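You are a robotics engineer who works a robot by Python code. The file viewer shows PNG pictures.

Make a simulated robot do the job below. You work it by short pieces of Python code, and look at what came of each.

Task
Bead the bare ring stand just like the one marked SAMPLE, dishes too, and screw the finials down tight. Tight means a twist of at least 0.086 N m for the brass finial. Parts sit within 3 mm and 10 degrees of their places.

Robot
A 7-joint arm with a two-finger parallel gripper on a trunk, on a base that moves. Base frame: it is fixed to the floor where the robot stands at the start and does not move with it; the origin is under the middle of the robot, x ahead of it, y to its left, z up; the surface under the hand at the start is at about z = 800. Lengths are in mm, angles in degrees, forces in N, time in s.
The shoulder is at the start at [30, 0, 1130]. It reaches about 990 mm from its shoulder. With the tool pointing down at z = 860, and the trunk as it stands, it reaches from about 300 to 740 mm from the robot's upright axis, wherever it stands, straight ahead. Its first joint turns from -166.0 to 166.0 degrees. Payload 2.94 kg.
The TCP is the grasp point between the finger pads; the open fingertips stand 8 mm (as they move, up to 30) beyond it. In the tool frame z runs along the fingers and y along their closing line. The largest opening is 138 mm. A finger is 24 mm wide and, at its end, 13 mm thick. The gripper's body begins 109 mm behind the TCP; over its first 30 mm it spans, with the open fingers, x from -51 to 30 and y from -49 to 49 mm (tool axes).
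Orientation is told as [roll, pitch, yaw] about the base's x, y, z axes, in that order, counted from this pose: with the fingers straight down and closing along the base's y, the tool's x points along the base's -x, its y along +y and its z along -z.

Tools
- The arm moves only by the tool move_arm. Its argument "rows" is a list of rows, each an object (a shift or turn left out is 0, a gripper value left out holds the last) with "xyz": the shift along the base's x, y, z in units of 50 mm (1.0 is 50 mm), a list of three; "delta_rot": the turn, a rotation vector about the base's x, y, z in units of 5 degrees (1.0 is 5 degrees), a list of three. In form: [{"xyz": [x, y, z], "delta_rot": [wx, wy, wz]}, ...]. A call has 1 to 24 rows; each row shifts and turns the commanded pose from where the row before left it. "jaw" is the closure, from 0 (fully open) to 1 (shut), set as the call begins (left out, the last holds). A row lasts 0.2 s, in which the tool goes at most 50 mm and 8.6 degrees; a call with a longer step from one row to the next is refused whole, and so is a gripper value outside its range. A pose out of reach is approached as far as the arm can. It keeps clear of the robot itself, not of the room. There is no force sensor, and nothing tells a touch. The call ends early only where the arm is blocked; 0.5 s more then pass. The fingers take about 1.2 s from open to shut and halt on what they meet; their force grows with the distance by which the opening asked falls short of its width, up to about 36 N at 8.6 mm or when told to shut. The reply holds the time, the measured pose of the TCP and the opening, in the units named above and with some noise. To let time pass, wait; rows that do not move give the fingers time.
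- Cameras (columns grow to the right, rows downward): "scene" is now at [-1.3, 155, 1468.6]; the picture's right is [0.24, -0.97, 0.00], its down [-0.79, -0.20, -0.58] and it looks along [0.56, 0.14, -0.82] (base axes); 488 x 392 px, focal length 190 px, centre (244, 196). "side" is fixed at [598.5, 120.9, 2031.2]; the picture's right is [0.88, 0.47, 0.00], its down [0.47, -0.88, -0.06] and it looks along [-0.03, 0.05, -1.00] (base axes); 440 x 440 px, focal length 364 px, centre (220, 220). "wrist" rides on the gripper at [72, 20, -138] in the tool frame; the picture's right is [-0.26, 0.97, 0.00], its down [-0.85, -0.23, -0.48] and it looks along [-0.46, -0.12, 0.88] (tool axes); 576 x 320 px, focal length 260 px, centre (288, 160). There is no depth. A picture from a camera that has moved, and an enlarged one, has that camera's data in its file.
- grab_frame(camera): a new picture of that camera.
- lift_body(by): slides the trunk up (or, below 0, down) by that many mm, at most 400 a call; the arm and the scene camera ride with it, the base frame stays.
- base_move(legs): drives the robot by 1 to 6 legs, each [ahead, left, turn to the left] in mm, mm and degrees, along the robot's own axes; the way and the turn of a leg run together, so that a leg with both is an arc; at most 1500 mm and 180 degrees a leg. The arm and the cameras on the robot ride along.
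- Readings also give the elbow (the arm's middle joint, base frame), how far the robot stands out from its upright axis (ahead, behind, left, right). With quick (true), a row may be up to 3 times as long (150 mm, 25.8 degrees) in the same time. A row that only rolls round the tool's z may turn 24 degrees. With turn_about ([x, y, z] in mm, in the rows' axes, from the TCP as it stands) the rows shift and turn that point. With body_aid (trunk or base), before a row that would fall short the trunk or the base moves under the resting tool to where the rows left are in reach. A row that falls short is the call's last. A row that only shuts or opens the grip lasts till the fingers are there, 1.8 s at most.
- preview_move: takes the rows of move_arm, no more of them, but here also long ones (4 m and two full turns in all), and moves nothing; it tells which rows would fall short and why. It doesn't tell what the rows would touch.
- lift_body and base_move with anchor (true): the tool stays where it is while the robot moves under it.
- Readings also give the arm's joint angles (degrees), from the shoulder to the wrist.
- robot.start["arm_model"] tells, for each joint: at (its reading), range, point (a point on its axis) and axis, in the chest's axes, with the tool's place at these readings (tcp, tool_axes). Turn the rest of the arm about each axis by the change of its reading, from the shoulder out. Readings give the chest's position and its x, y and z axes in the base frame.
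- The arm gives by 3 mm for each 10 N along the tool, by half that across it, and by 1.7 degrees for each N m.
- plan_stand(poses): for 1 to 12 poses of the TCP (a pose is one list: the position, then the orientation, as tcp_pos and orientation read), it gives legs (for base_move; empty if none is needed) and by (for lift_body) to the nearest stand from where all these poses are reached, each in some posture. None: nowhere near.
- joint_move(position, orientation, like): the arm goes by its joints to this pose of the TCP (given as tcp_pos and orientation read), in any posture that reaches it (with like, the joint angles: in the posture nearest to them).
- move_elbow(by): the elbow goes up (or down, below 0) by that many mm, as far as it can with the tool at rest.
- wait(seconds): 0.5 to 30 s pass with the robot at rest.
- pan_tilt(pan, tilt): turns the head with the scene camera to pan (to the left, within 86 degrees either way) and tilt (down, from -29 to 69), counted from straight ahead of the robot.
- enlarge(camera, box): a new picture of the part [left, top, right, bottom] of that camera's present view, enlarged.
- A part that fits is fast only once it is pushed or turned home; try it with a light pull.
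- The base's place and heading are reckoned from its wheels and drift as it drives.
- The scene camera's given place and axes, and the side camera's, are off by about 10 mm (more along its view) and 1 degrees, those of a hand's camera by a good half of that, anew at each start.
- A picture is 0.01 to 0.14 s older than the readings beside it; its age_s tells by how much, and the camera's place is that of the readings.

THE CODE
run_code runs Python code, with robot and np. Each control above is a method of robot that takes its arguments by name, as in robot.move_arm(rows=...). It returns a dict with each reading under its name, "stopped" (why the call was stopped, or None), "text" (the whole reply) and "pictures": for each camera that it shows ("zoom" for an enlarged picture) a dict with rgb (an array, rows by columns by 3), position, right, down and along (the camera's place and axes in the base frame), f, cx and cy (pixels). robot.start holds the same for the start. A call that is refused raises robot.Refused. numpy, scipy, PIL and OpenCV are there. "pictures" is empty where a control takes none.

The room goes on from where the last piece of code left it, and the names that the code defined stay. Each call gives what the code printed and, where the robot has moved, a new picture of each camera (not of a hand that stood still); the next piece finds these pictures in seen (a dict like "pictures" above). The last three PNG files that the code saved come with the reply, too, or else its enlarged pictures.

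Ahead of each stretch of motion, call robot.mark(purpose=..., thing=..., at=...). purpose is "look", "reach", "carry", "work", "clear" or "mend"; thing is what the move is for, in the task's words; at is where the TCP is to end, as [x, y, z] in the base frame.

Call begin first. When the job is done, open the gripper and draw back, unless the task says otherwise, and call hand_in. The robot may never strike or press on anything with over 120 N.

Request:
begin()

```text
The code runs in /workdir/runs/start0.
time: 0.0
tcp_pos: [413.9, -125.5, 1074.2]
orientation: [0.1, -0.1, -0.1]
width: 137.9
joint angles: [11.5, 7.3, -7.1, 111.0, 1.0, 61.7, -19.0]
elbow: [107.5, -18.9, 1484.4]
trunk travel left (down, up): [-350.0, 104.0]
robot x, y, heading: [-0.1, -0.5, 0.1]
stands out: [465.0, 283.0, 283.0, 283.0]
chest position: [-0.0, 0.0, 1129.6]
chest axes: [[1.0, 0.0, 0.0], [0.0, 1.0, 0.0], [0.0, 0.0, 1.0]]
head pan, tilt: [14.2, 54.6]
at 0 s; pictures: scene, wrist, side
```

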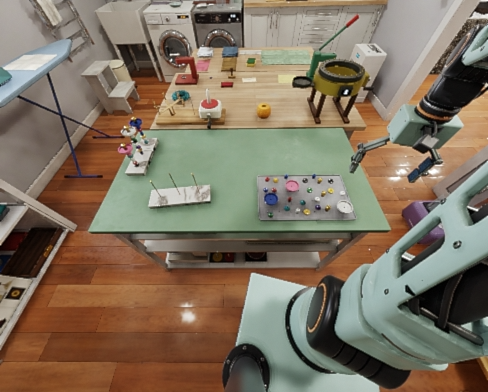

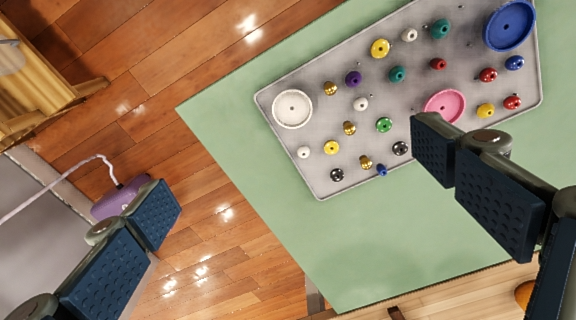

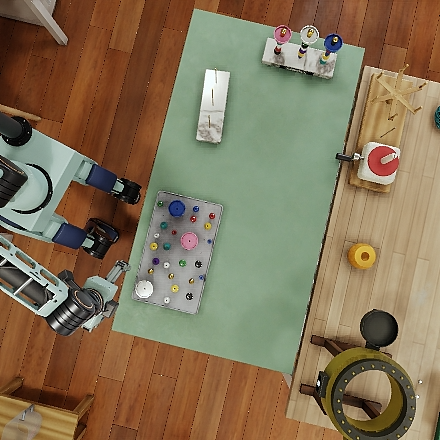

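```python
import json
from PIL import Image
print({k:(v if k!='pictures' else None) for k,v in robot.start.items() if k!='text'})
def save(p,name,scale=1):
    im=Image.fromarray(p['rgb'])
    if scale!=1: im=im.resize((int(im.width*scale),int(im.height*scale)),Image.LANCZOS)
    im.save(name); return name
def info(p): return {k:(np.round(v,4).tolist() if k!='rgb' else v.shape) for k,v in p.items()}
for c,p in robot.start['pictures'].items(): print(c,info(p))
z1=robot.enlarge(camera='scene',box=[105,110,185,180])['pictures']['zoom']; print(info(z1))
z2=robot.enlarge(camera='side',box=[255,15,350,90])['pictures']['zoom']; print(info(z2))
z3=robot.enlarge(camera='side',box=[120,185,240,320])['pictures']['zoom']; print(info(z3))
```

```text
{'stopped': None, 'time': 0.0, 'tcp_pos': [413.9, -125.5, 1074.2], 'orientation': [0.1, -0.1, -0.1], 'width': 137.9, 'joint angles': [11.5, 7.3, -7.1, 111.0, 1.0, 61.7, -19.0], 'elbow': [107.5, -18.9, 1484.4], 'trunk travel left (down, up)': [-350.0, 104.0], 'robot x, y, heading': [-0.1, -0.5, 0.1], 'stands out': [465.0, 283.0, 283.0, 283.0], 'chest position': [-0.0, 0.0, 1129.6], 'chest axes': [[1.0, 0.0, 0.0], [0.0, 1.0, 0.0], [0.0, 0.0, 1.0]], 'head pan, tilt': [14.2, 54.6], 'pictures': None, 'arm_model': {'at': [11.54, 7.32, -7.08, 111.03, 1.01, 61.71, -19.05], 'range': [[-164.0, 164.0], [-84.0, 118.0], [-147.0, 147.0], [2.0, 147.0], [-164.0, 164.0], [-115.0, 115.0], [-172.0, 172.0]], 'point': [[30.0, 0.0, -140.0], [30.0, 0.0, 0.0], [43.5, -2.8, 107.1], [107.1, -20.1, 352.7], [215.8, -57.0, 329.8], [413.9, -125.4, 217.0], [413.9, -125.4, 147.0]], 'axis': [[0.0, 0.0, -1.0], [0.2001, 0.9798, 0.0], [0.1249, -0.0255, 0.9918], [0.3184, 0.9478, -0.0157], [0.8323, -0.2875, -0.474], [0.3264, 0.9452, -0.0001], [-0.0001, -0.0001, -1.0]], 'slides':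 [False, False, False, False, False, False, False], 'tcp': [413.9, -125.4, -55.0], 'tool_axes': [[-1.0, 0.0001, 0.0001], [0.0001, 1.0, -0.0001], [-0.0001, -0.0001, -1.0]]}}
scene {'position': [-1.3, 155.0, 1468.6], 'right': [0.245, -0.9695, 0.0], 'down': [-0.7903, -0.1997, -0.5793], 'along': [0.5617, 0.1419, -0.8151], 'f': 190.3, 'cx': 244.0, 'cy': 196.0, 'age_s': 0.025, 'rgb': (392, 488, 3)}
wrist {'position': [341.7, -104.6, 1213.6], 'right': [0.2636, 0.9647, -0.0009], 'down': [0.8489, -0.2316, 0.4751], 'along': [0.4582, -0.126, -0.8799], 'f': 260.3, 'cx': 288.0, 'cy': 160.0, 'age_s': 0.044, 'rgb': (320, 576, 3)}
side {'position': [598.5, 120.9, 2031.2], 'right': [0.8832, 0.4691, 0.0], 'down': [0.4682, -0.8815, -0.062], 'along': [-0.0291, 0.0547, -0.9981], 'f': 364.5, 'cx': 220.0, 'cy': 220.0, 'age_s': 0.103, 'rgb': (440, 440, 3)}
{'position': [-1.3, 155.0, 1468.6], 'right': [0.245, -0.9695, 0.0], 'down': [-0.7903, -0.1997, -0.5793], 'along': [0.5617, 0.1419, -0.8151], 'f': 1065.9, 'cx': 798.4, 'cy': 481.6, 'age_s': 0.025, 'rgb': (392, 488, 3)}
{'position': [598.5, 120.9, 2031.2], 'right': [0.8832, 0.4691, 0.0], 'down': [0.4682, -0.8815, -0.062], 'along': [-0.0291, 0.0547, -0.9981], 'f': 1688.3, 'cx': -162.1, 'cy': 995.8, 'age_s': 0.103, 'rgb': (440, 440, 3)}
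{'position': [598.5, 120.9, 2031.2], 'right': [0.8832, 0.4691, 0.0], 'down': [0.4682, -0.8815, -0.062], 'along': [-0.0291, 0.0547, -0.9981], 'f': 1188.0, 'cx': 350.4, 'cy': 114.1, 'age_s': 0.103, 'rgb': (440, 440, 3)}
at 0 s; pictures: 002_zoom.png, 003_zoom.png, 004_zoom.png
```

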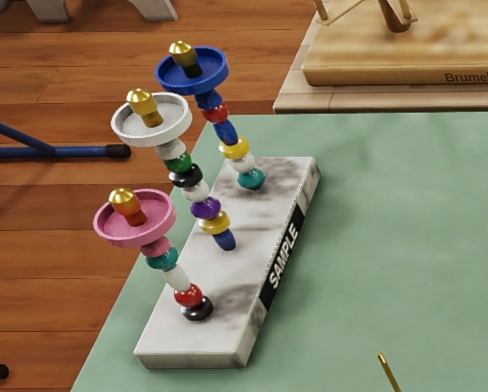

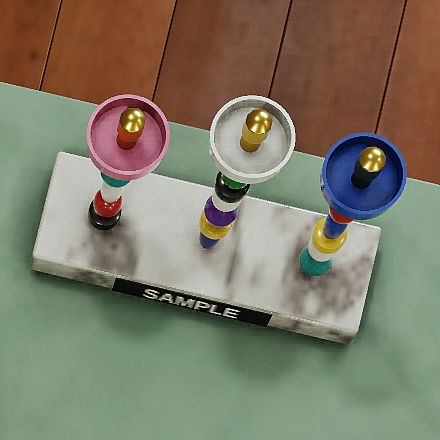

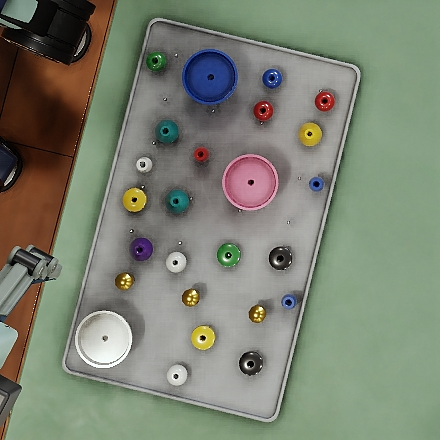

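```python
z1=robot.enlarge(camera='scene',box=[112,112,168,178])['pictures']['zoom']; print(info(z1)); save(z1,'a.png',2.5)
z2=robot.enlarge(camera='side',box=[262,18,346,86])['pictures']['zoom']; print(info(z2)); save(z2,'b.png',2.5)
z3=robot.enlarge(camera='scene',box=[140,160,220,220])['pictures']['zoom']; print(info(z3)); save(z3,'c.png',2.5)
```

```text
{'position': [-1.3, 155.0, 1468.6], 'right': [0.245, -0.9695, 0.0], 'down': [-0.7903, -0.1997, -0.5793], 'along': [0.5617, 0.1419, -0.8151], 'f': 1130.5, 'cx': 861.7, 'cy': 498.9, 'age_s': 0.025, 'rgb': (392, 488, 3)}
{'position': [598.5, 120.9, 2031.2], 'right': [0.8832, 0.4691, 0.0], 'down': [0.4682, -0.8815, -0.062], 'along': [-0.0291, 0.0547, -0.9981], 'f': 1909.4, 'cx': -220.0, 'cy': 1100.0, 'age_s': 0.103, 'rgb': (440, 440, 3)}
{'position': [-1.3, 155.0, 1468.6], 'right': [0.245, -0.9695, 0.0], 'down': [-0.7903, -0.1997, -0.5793], 'along': [0.5617, 0.1419, -0.8151], 'f': 1161.1, 'cx': 634.4, 'cy': 232.6, 'age_s': 0.025, 'rgb': (392, 488, 3)}
at 0 s; pictures: a.png, b.png, c.png
```

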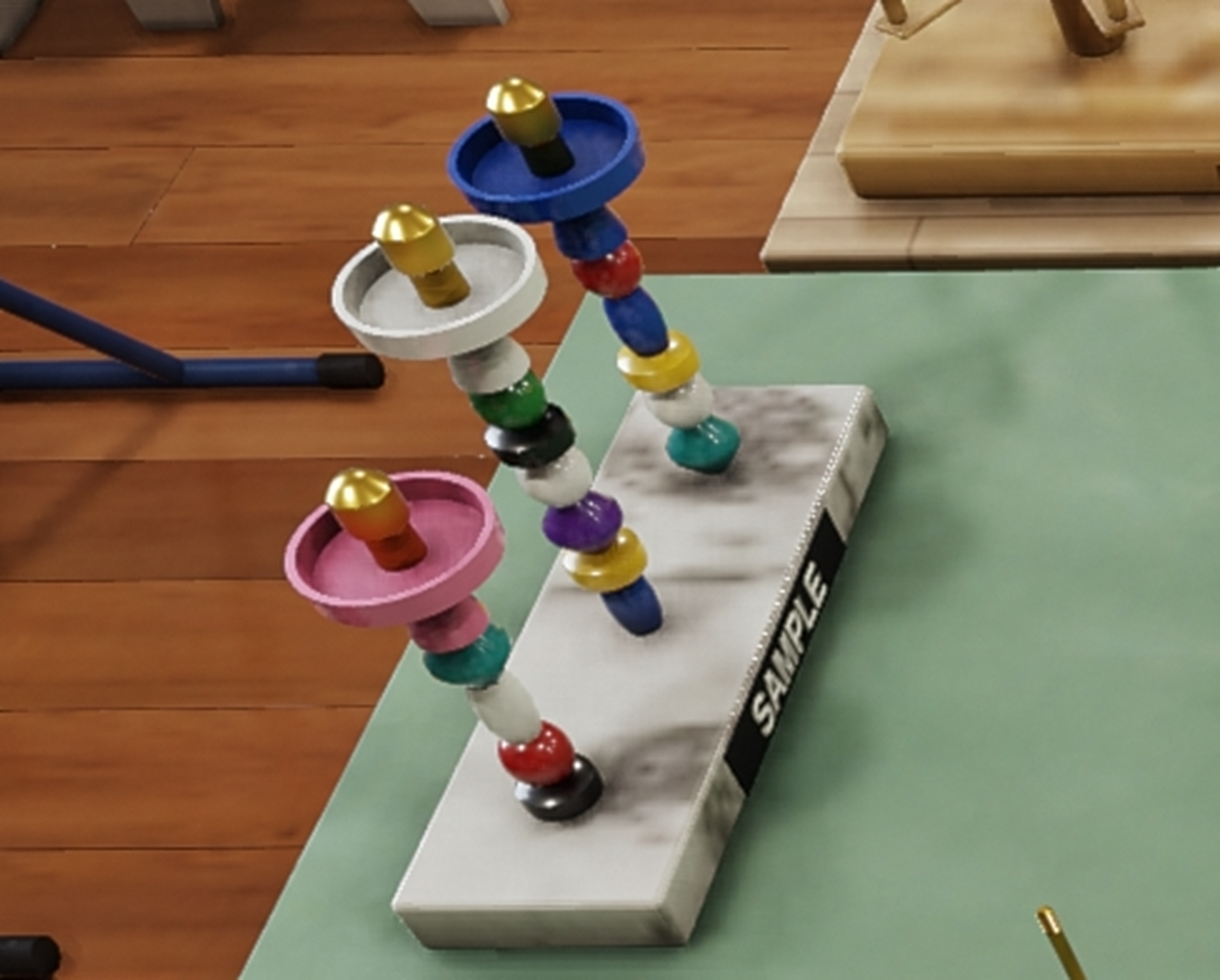

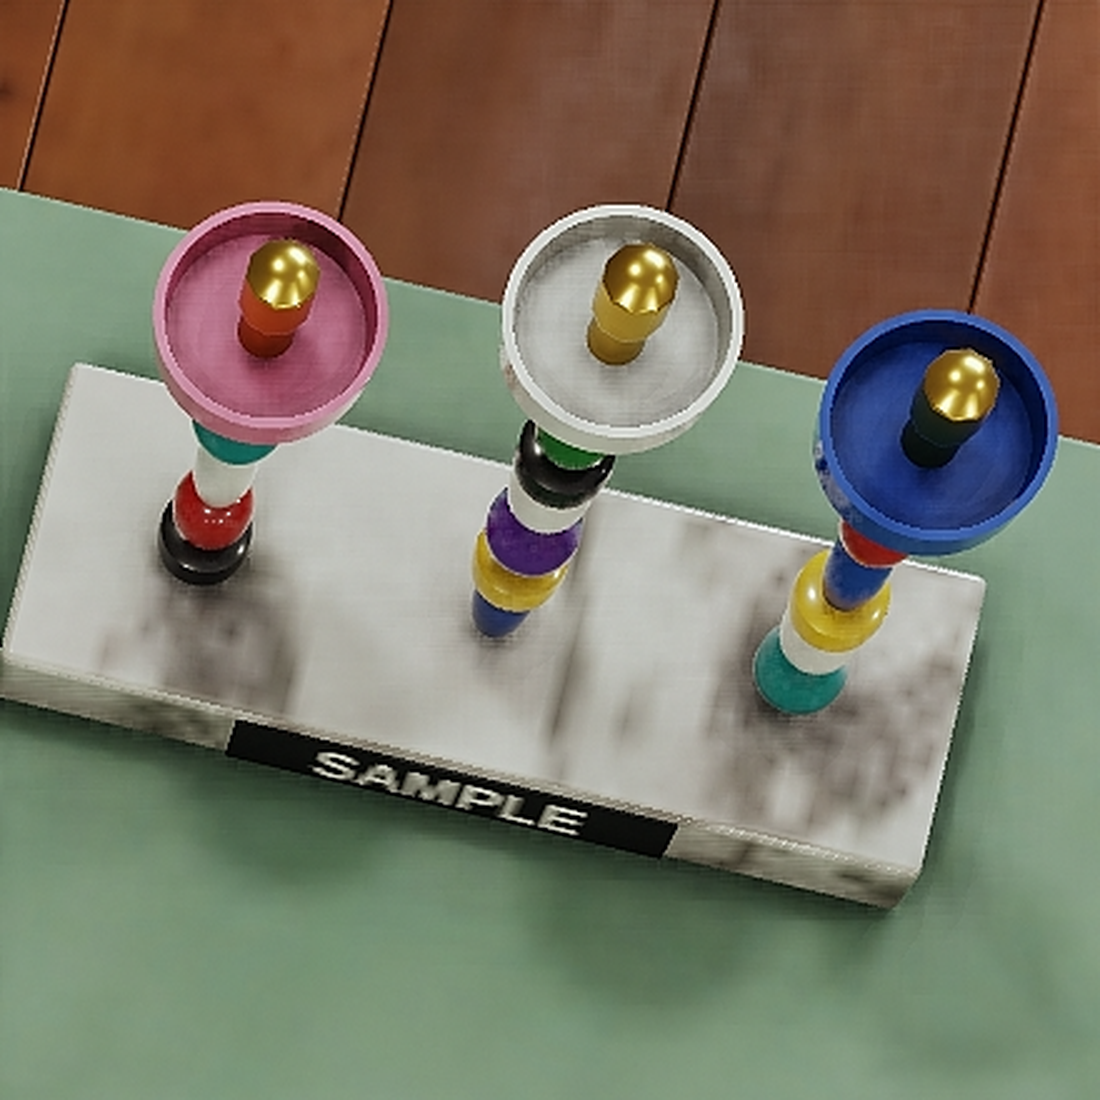

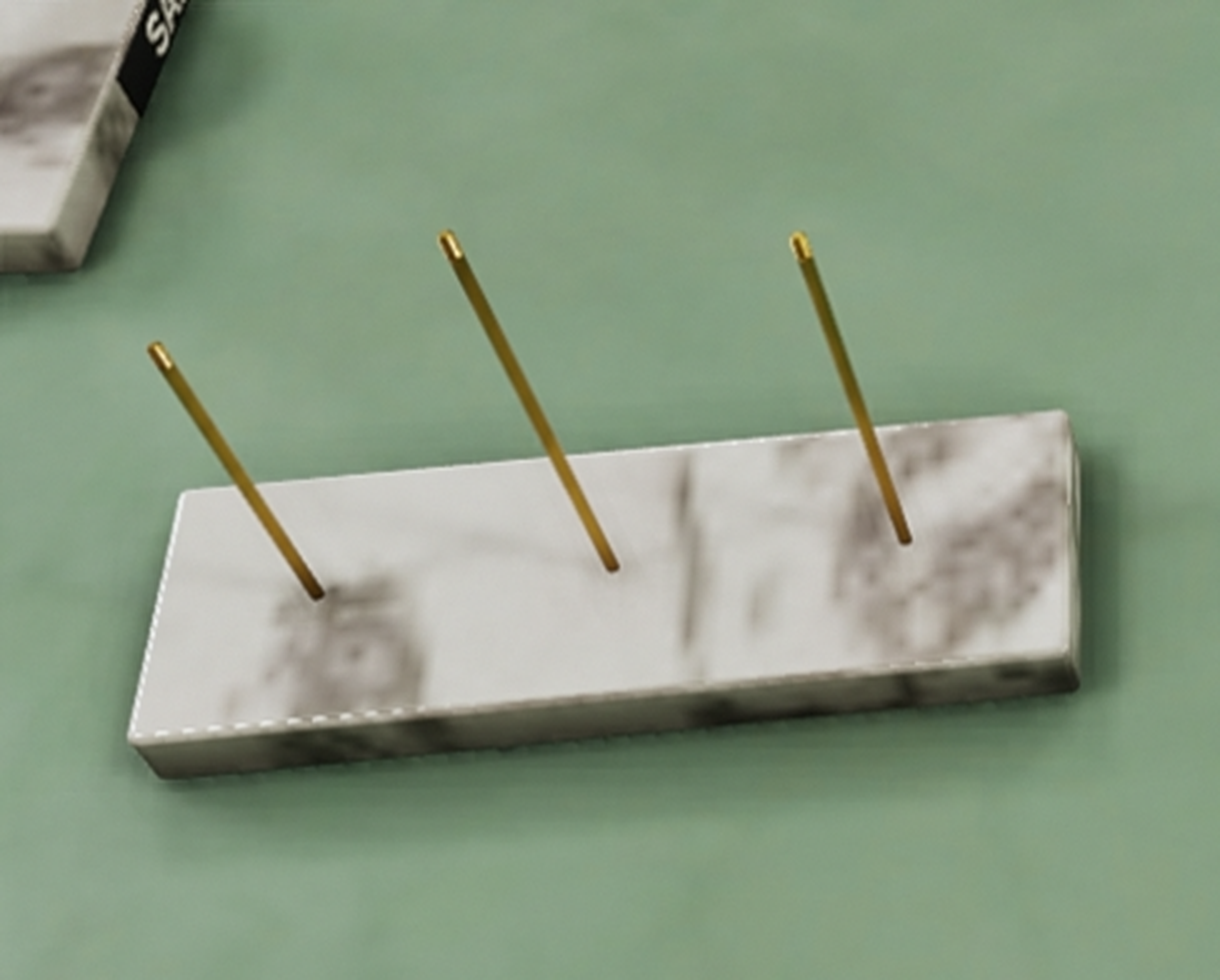

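```python
z1=robot.enlarge(camera='scene',box=[252,168,310,226])['pictures']['zoom']; print(info(z1)); save(z1,'a.png',2.5)
z2=robot.enlarge(camera='scene',box=[295,168,362,226])['pictures']['zoom']; print(info(z2)); save(z2,'b.png',2.5)
z3=robot.enlarge(camera='wrist',box=[250,0,550,205])['pictures']['zoom']; print(info(z3)); save(z3,'c.png',2.5)
```

```text
{'position': [-1.3, 155.0, 1468.6], 'right': [0.245, -0.9695, 0.0], 'down': [-0.7903, -0.1997, -0.5793], 'along': [0.5617, 0.1419, -0.8151], 'f': 1286.4, 'cx': -6.1, 'cy': 189.2, 'age_s': 0.025, 'rgb': (392, 488, 3)}
{'position': [-1.3, 155.0, 1468.6], 'right': [0.245, -0.9695, 0.0], 'down': [-0.7903, -0.1997, -0.5793], 'along': [0.5617, 0.1419, -0.8151], 'f': 1286.4, 'cx': -327.1, 'cy': 189.2, 'age_s': 0.025, 'rgb': (392, 488, 3)}
{'position': [341.7, -104.6, 1213.6], 'right': [0.2636, 0.9647, -0.0009], 'down': [0.8489, -0.2316, 0.4751], 'along': [0.4582, -0.126, -0.8799], 'f': 406.3, 'cx': 126.4, 'cy': 249.8, 'age_s': 0.044, 'rgb': (320, 576, 3)}
at 0 s; pictures: a.png, b.png, c.png
```

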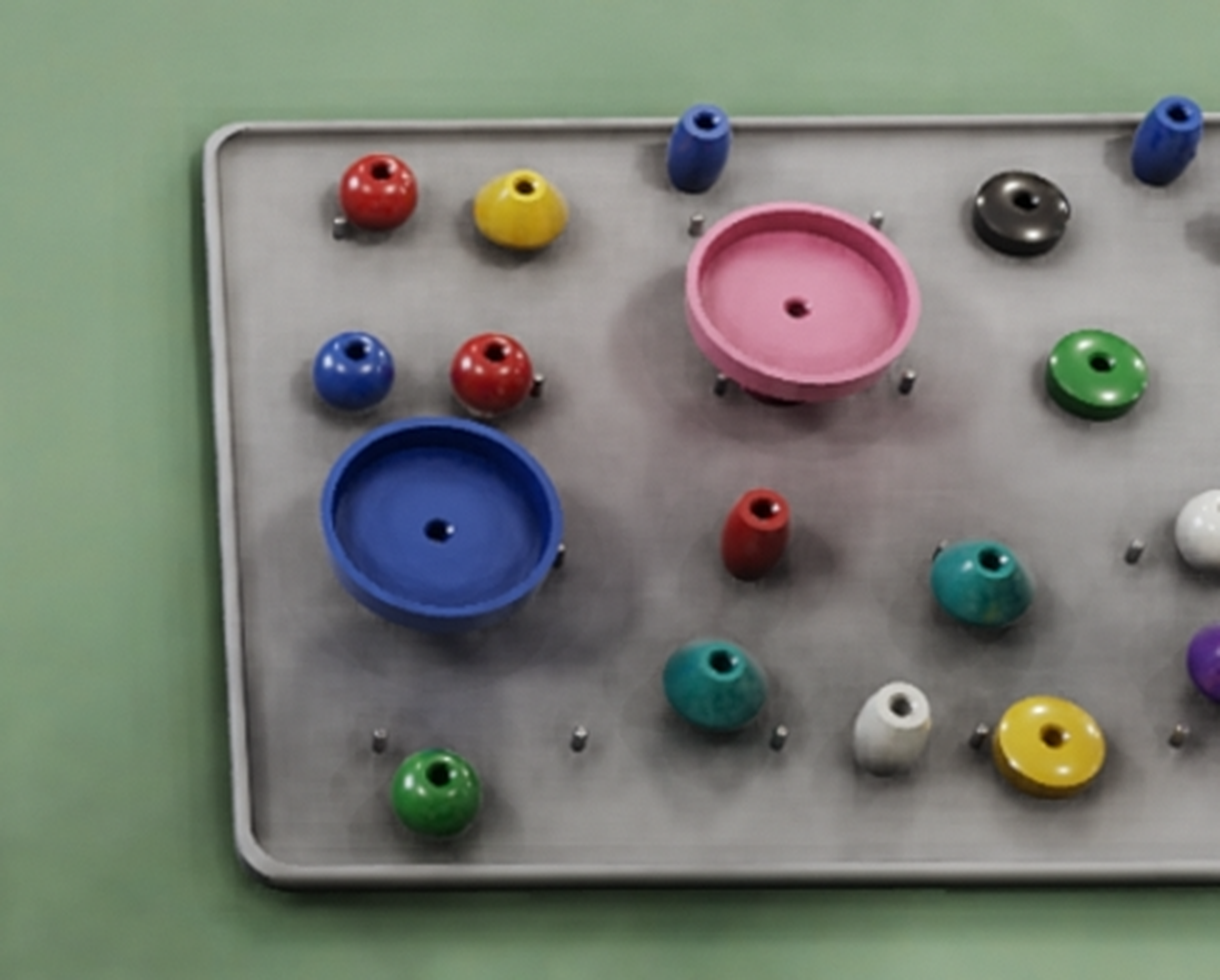

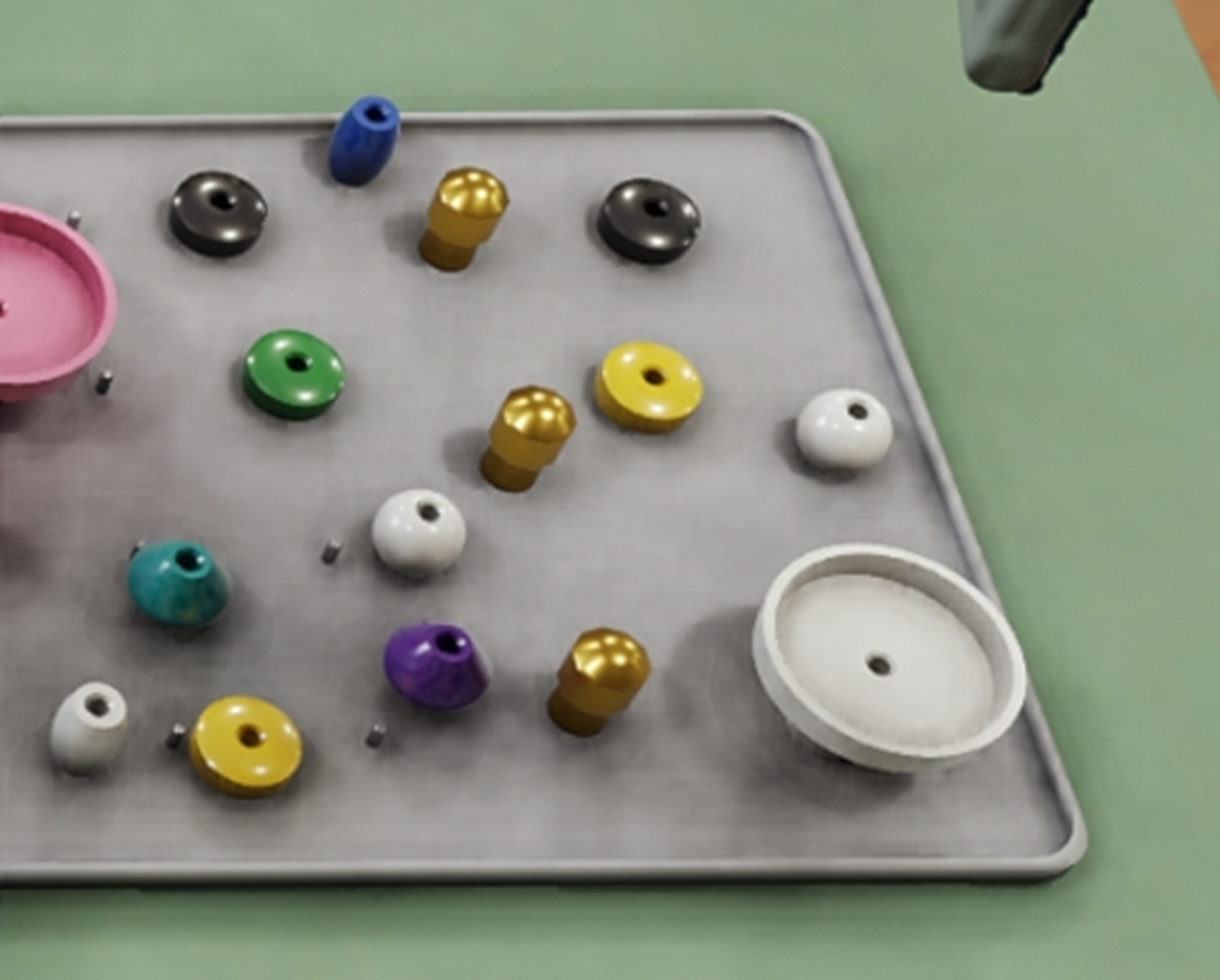

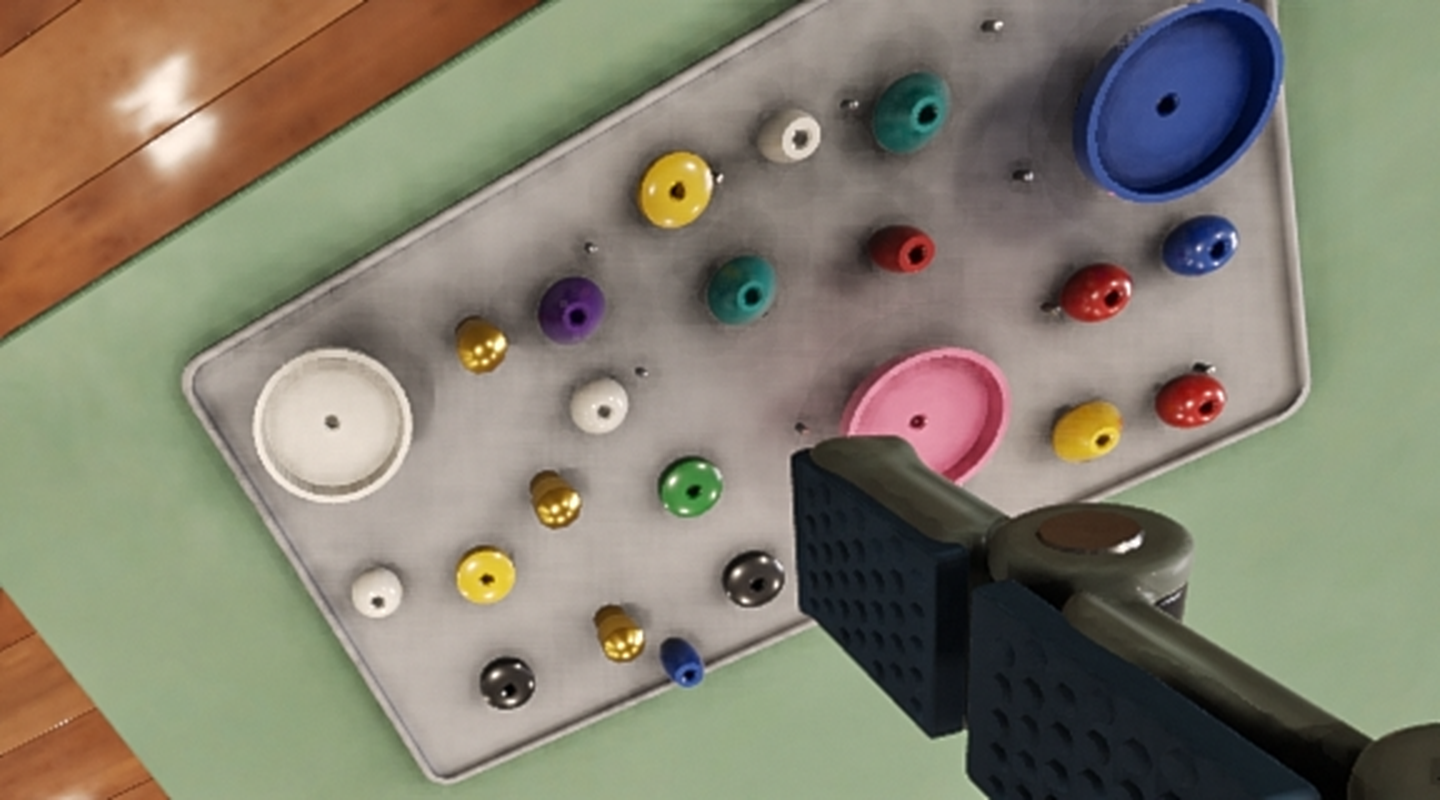

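```python
import time, cv2, pickle, os
from scipy.spatial.transform import Rotation as Rot
from scipy.optimize import least_squares
np.set_printoptions(precision=2,suppress=True,linewidth=150)
SIZE={'scene':(488,392),'side':(440,440),'wrist':(576,320)}
def zoom(cam,u,v,k=6):
    W,H=SIZE[cam]; w,h=W/k,H/k
    l=min(max(u-w/2,0),W-w); t=min(max(v-h/2,0),H-h)
    return robot.enlarge(camera=cam,box=[l,t,l+w,t+h])['pictures']['zoom']
def camR(p): return np.array([p['right'],p['down'],p['along']],float).T
def ray(p,u,v):
    d=camR(p)@np.array([(u-p['cx'])/p['f'],(v-p['cy'])/p['f'],1.]); return np.array(p['position'],float),d/np.linalg.norm(d)
def onz(p,u,v,z):
    o,d=ray(p,u,v); return o+d*(z-o[2])/d[2]
def proj(p,X):
    c=(np.array(X,float)-np.array(p['position']))@camR(p); return np.stack([p['cx']+p['f']*c[...,0]/c[...,2],p['cy']+p['f']*c[...,1]/c[...,2]],-1)
def tri(rays):
    A=np.zeros((3,3));b=np.zeros(3)
    for o,d in rays:
        M=np.eye(3)-np.outer(d,d);A+=M;b+=M@o
    X=np.linalg.solve(A,b); return X,[np.linalg.norm(np.cross(X-o,d)) for o,d in rays]
t0=time.time()
z1=zoom('scene',395,150,4); save(z1,'a.png',2)
z2=zoom('side',110,290,5); save(z2,'b.png',2)
z3=zoom('side',212,105,5); save(z3,'c.png',2.5); print(info(z3))
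print(time.time()-t0)
g=robot.grab_frame(camera='wrist'); print(g.keys()); print(info(g['pictures']['wrist'])); print(g['text'])
print(g['pictures']['wrist']['right'],g['pictures']['wrist']['position'])
```

```text
{'position': [598.5, 120.9, 2031.2], 'right': [0.8832, 0.4691, 0.0], 'down': [0.4682, -0.8815, -0.062], 'along': [-0.0291, 0.0547, -0.9981], 'f': 1822.6, 'cx': 260.0, 'cy': 795.0, 'age_s': 0.103, 'rgb': (440, 440, 3)}
4.395621299743652
dict_keys(['stopped', 'text', 'taken', 'pictures'])
{'position': [341.7, -104.6, 1213.6], 'right': [0.2636, 0.9647, -0.0009], 'down': [0.8489, -0.2316, 0.4751], 'along': [0.4582, -0.126, -0.8799], 'f': 260.3, 'cx': 288.0, 'cy': 160.0, 'age_s': 0.044, 'rgb': (320, 576, 3)}
taken
[ 0.26  0.96 -0.  ] [ 341.7 -104.6 1213.6]
at 0 s; pictures: a.png, b.png, c.png
```

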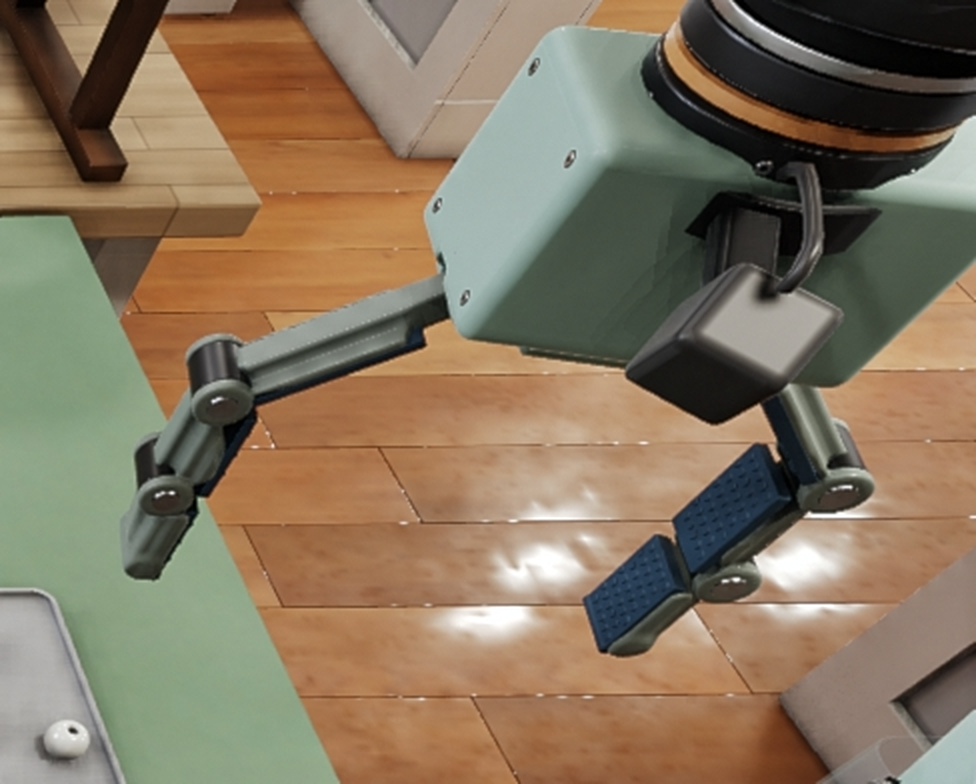

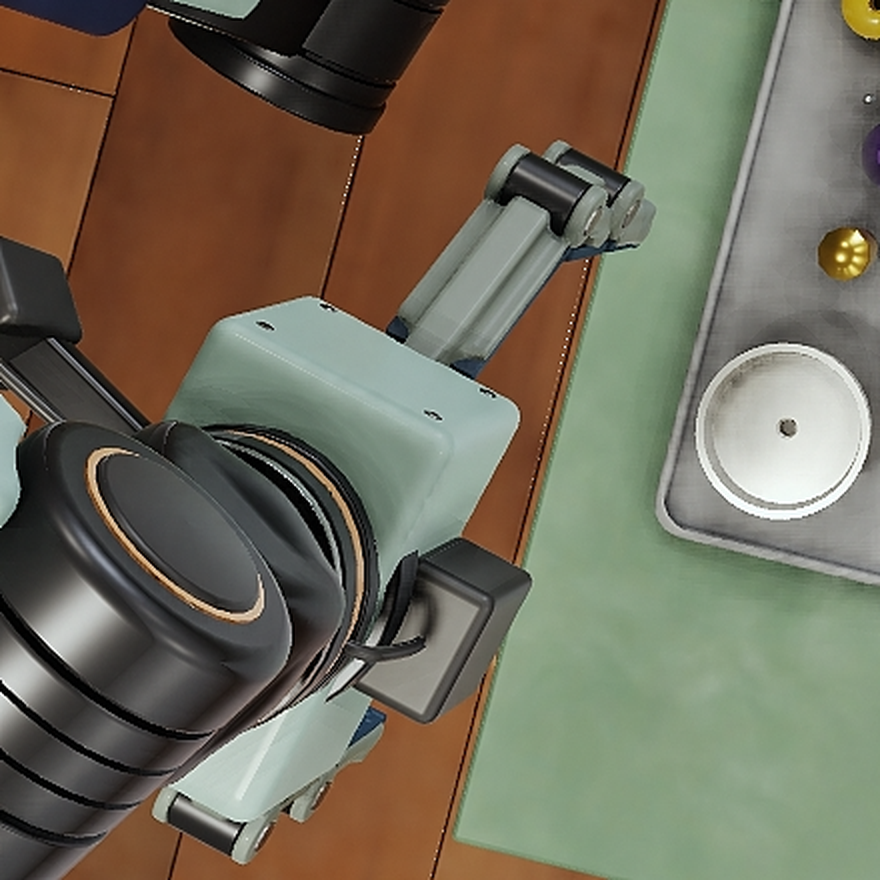

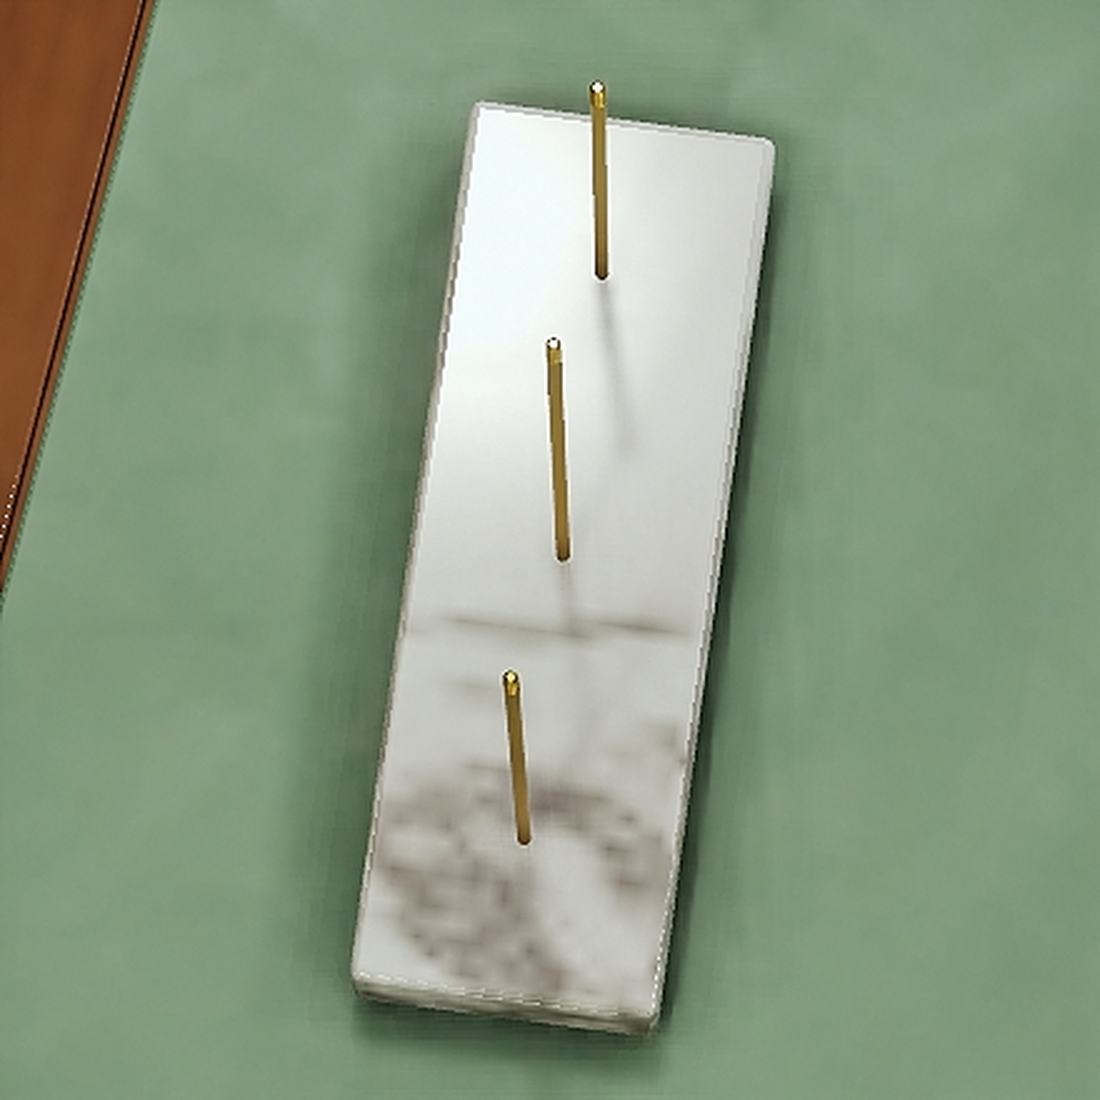

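```python
S0=robot.start['pictures']
def mk(cam,f,cx,cy,s=1):
    p=dict(S0[cam]); p['f']=f*s;p['cx']=cx*s;p['cy']=cy*s; return p
sc=mk('scene',1161.1,634.4,232.6,2.5); sd=mk('side',1822.6,260,795,2.5)
for n,a,b in [('tA',(155,348),(598,88)),('tB',(446,237),(553,344)),('tC',(798,238),(510,678)),('bA',(319,596),(602,274)),('bB',(613,568),(563,555)),('bC',(906,540),(524,839))]:
    print(n,tri([ray(sc,*a),ray(sd,*b)]))
sa=mk('scene',1286.4,-6.1,189.2,2.5); sb=mk('scene',1286.4,-327.1,189.2,2.5); sd2=mk('side',1188.0,350.4,114.1); wr=mk('wrist',406.3,126.4,249.8,2.5)
T={'red1':((sa,381,170),(325,100),(1207,407)),'ybic':((sa,525,187),(311,134),(1101,439)),'boval1':((sa,705,120),(317,184),None),
'pink':((sa,797,307),(251,182),(918,421)),'black1':((sb,222,200),(280,258),(757,583)),'boval2':((sb,376,112),(289,302),(688,675)),
'fin1':((sb,475,185),(257,314),(622,645)),'black2':((sb,655,207),(250,363),(508,688)),'bround':((sa,356,349),(272,77),(1217,248)),
'red2':((sa,496,351),(263,110),(1114,298)),'gdisc':((sb,298,362),(228,255),(694,491)),'fin2':((sb,540,404),(190,298),(558,508)),
'ydisc2':((sb,653,376),(203,338),(487,579)),'white2':((sb,857,410),(176,376),(378,601)),'blue':((sa,438,530),(210,77),(1168,103)),
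'roval':((sa,765,509),(200,154),(916,255)),'teal2':((sb,189,558),(176,202),(751,296)),'white1':((sb,428,511),(175,263),(604,411)),
'white':((sb,879,664),(105,338),(332,422)),'green':((sa,440,773),(155,60),None),'teal1':((sa,722,662),(166,131),(927,114)),
'woval':((sb,97,706),(143,164),(799,138)),'ydisc1':((sb,251,736),(134,200),(678,190)),'purple':((sb,450,641),(140,249),(575,316)),'fin3':((sb,610,648),(124,282),(483,351))}
P0={}
for n,(a,b,c) in T.items():
    rs=[ray(a[0],a[1],a[2]),ray(sd2,*b)]+([ray(wr,*c)] if c else [])
    X,e=tri(rs); P0[n]=X; print(n,X,np.array(e), tri(rs[:2])[0])
```

```text
tA (array([338.33, 583.56, 951.19]), [np.float64(0.3562902802744219), np.float64(0.3562902802742541)])
tB (array([364.78, 512.06, 980.08]), [np.float64(0.4767728847913622), np.float64(0.4767728847913071)])
tC (array([391.64, 439.86, 970.31]), [np.float64(1.1807282590361046), np.float64(1.1807282590363803)])
bA (array([339.1 , 581.83, 850.82]), [np.float64(0.725120108720973), np.float64(0.7251201087206915)])
bB (array([365.66, 510.14, 851.7 ]), [np.float64(0.08132050020052459), np.float64(0.08132050020055244)])
bC (array([392.5 , 438.26, 852.42]), [np.float64(0.7007887213894853), np.float64(0.700788721389339)])
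red1 [535.42 186.3  848.46] [5.44 0.41 5.18] [535.41 187.05 855.97]
ybic [538.8  150.01 848.05] [5.74 0.29 5.53] [539.06 151.01 855.55]
boval1 [567.76 110.33 860.45] [1.53 1.53] [567.76 110.33 860.45]
pink [509.53  80.06 856.69] [6.14 0.44 5.81] [509.85  81.95 864.37]
black1 [570.17  25.74 841.54] [6.93 1.14 6.7 ] [569.68  28.72 850.81]
boval2 [598.98  -7.97 852.81] [6.87 1.95 6.9 ] [597.88  -4.28 862.32]
fin1 [576.54 -32.62 855.65] [7.88 1.75 7.98] [575.96 -28.28 865.78]
black2 [592.61 -80.36 843.32] [7.42 2.08 8.03] [592.18 -75.57 852.65]
bround [477.31 181.88 848.64] [5.74 0.15 5.75] [478.15 182.76 855.92]
red2 [485.09 148.79 849.14] [5.48 0.38 5.35] [485.84 149.84 855.84]
gdisc [522.67   4.27 841.84] [6.68 0.74 6.59] [522.92   7.31 850.04]
fin2 [510.29 -49.03 856.7 ] [7.91 0.85 8.21] [511.15 -44.87 865.4 ]
ydisc2 [539.35 -80.06 841.89] [6.96 1.18 7.43] [539.85 -75.94 849.73]
white2 [ 533.51 -124.18  850.26] [7.05 1.69 8.11] [ 534.45 -119.52  857.5 ]
blue [423.58 153.18 858.11] [5.63 0.89 5.6 ] [425.04 154.27 864.09]
roval [451.08  80.58 853.21] [5.94 0.07 5.89] [452.09  82.48 860.09]
teal2 [451.94  27.44 849.86] [6.71 0.34 6.9 ] [453.45  29.99 856.87]
white1 [479.9  -26.46 848.35] [7.11 0.31 7.3 ] [481.1  -23.11 855.82]
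white [ 454.49 -122.36  859.13] [6.88 1.65 8.32] [ 456.54 -118.09  864.48]
green [367.38 143.47 855.38] [1.68 1.68] [367.38 143.47 855.38]
teal1 [408.99  84.94 850.06] [5.92 0.93 6.38] [410.98  86.68 855.77]
woval [405.14  45.03 852.23] [6.56 0.62 7.06] [407.07  47.55 858.77]
ydisc1 [412.5    8.74 842.2 ] [6.65 0.84 7.28] [414.65  11.47 848.21]
purple [442.69 -31.42 850.52] [7.01 1.43 8.01] [444.31 -27.61 857.89]
fin3 [444.86 -65.38 856.99] [7.68 0.77 8.37] [446.88 -61.41 863.61]
at 0 s; pictures: none, as the robot has not moved
```

```python
def mosaic(cam,box,k=6):
    W,H=SIZE[cam]; w,h=W/k,H/k
    l,t,r,b=box; l=max(0,int(l));t=max(0,int(t));r=min(W,int(np.ceil(r)));b=min(H,int(np.ceil(b)))
    sw,sh=int(w)-2,int(h)-2
    nx=max(1,int(np.ceil((r-l)/sw))); ny=max(1,int(np.ceil((b-t)/sh)))
    base=robot.grab_frame(camera=cam)['pictures'][cam]
    out=np.zeros(((b-t)*k,(r-l)*k,3),np.uint8)
    F=base['f']*k; CX=(base['cx']-l)*k; CY=(base['cy']-t)*k
    for i in range(nx):
        for j in range(ny):
            x0=l+(r-l)*i//nx; x1=l+(r-l)*(i+1)//nx; y0=t+(b-t)*j//ny; y1=t+(b-t)*(j+1)//ny
            z=zoom(cam,(x0+x1)/2,(y0+y1)/2,k)
            uu,vv=np.meshgrid(np.arange((x0-l)*k,(x1-l)*k)+.5,np.arange((y0-t)*k,(y1-t)*k)+.5)
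            mx=((uu-CX)/F*z['f']+z['cx']-.5).astype(np.float32); my=((vv-CY)/F*z['f']+z['cy']-.5).astype(np.float32)
            out[(y0-t)*k:(y1-t)*k,(x0-l)*k:(x1-l)*k]=cv2.remap(z['rgb'],mx,my,cv2.INTER_CUBIC,borderMode=cv2.BORDER_REPLICATE)
    p=dict(base); p.update(rgb=out,f=F,cx=CX,cy=CY,cam=cam); return p
t0=time.time()
M0w=mosaic('wrist',[250,0,545,205]); print(time.time()-t0); save(M0w,'a.png')
def pv(target,yaw,cur=(413.9,-125.5,1074.2),cy=0):
    d=(np.array(target)-np.array(cur))/50
    return robot.preview_move(rows=[{'xyz':(d/10).tolist(),'delta_rot':[0,0,(yaw-cy)/50]}]*10)['text']
print(pv((339,582,1020),110)); print(pv((339,582,1020),20)); print(pv((365,511,1050),60))
```

```text
17.738506317138672
every row is in reach
every row is in reach
every row is in reach
at 0 s; pictures: scene, wrist, side, a.png
```

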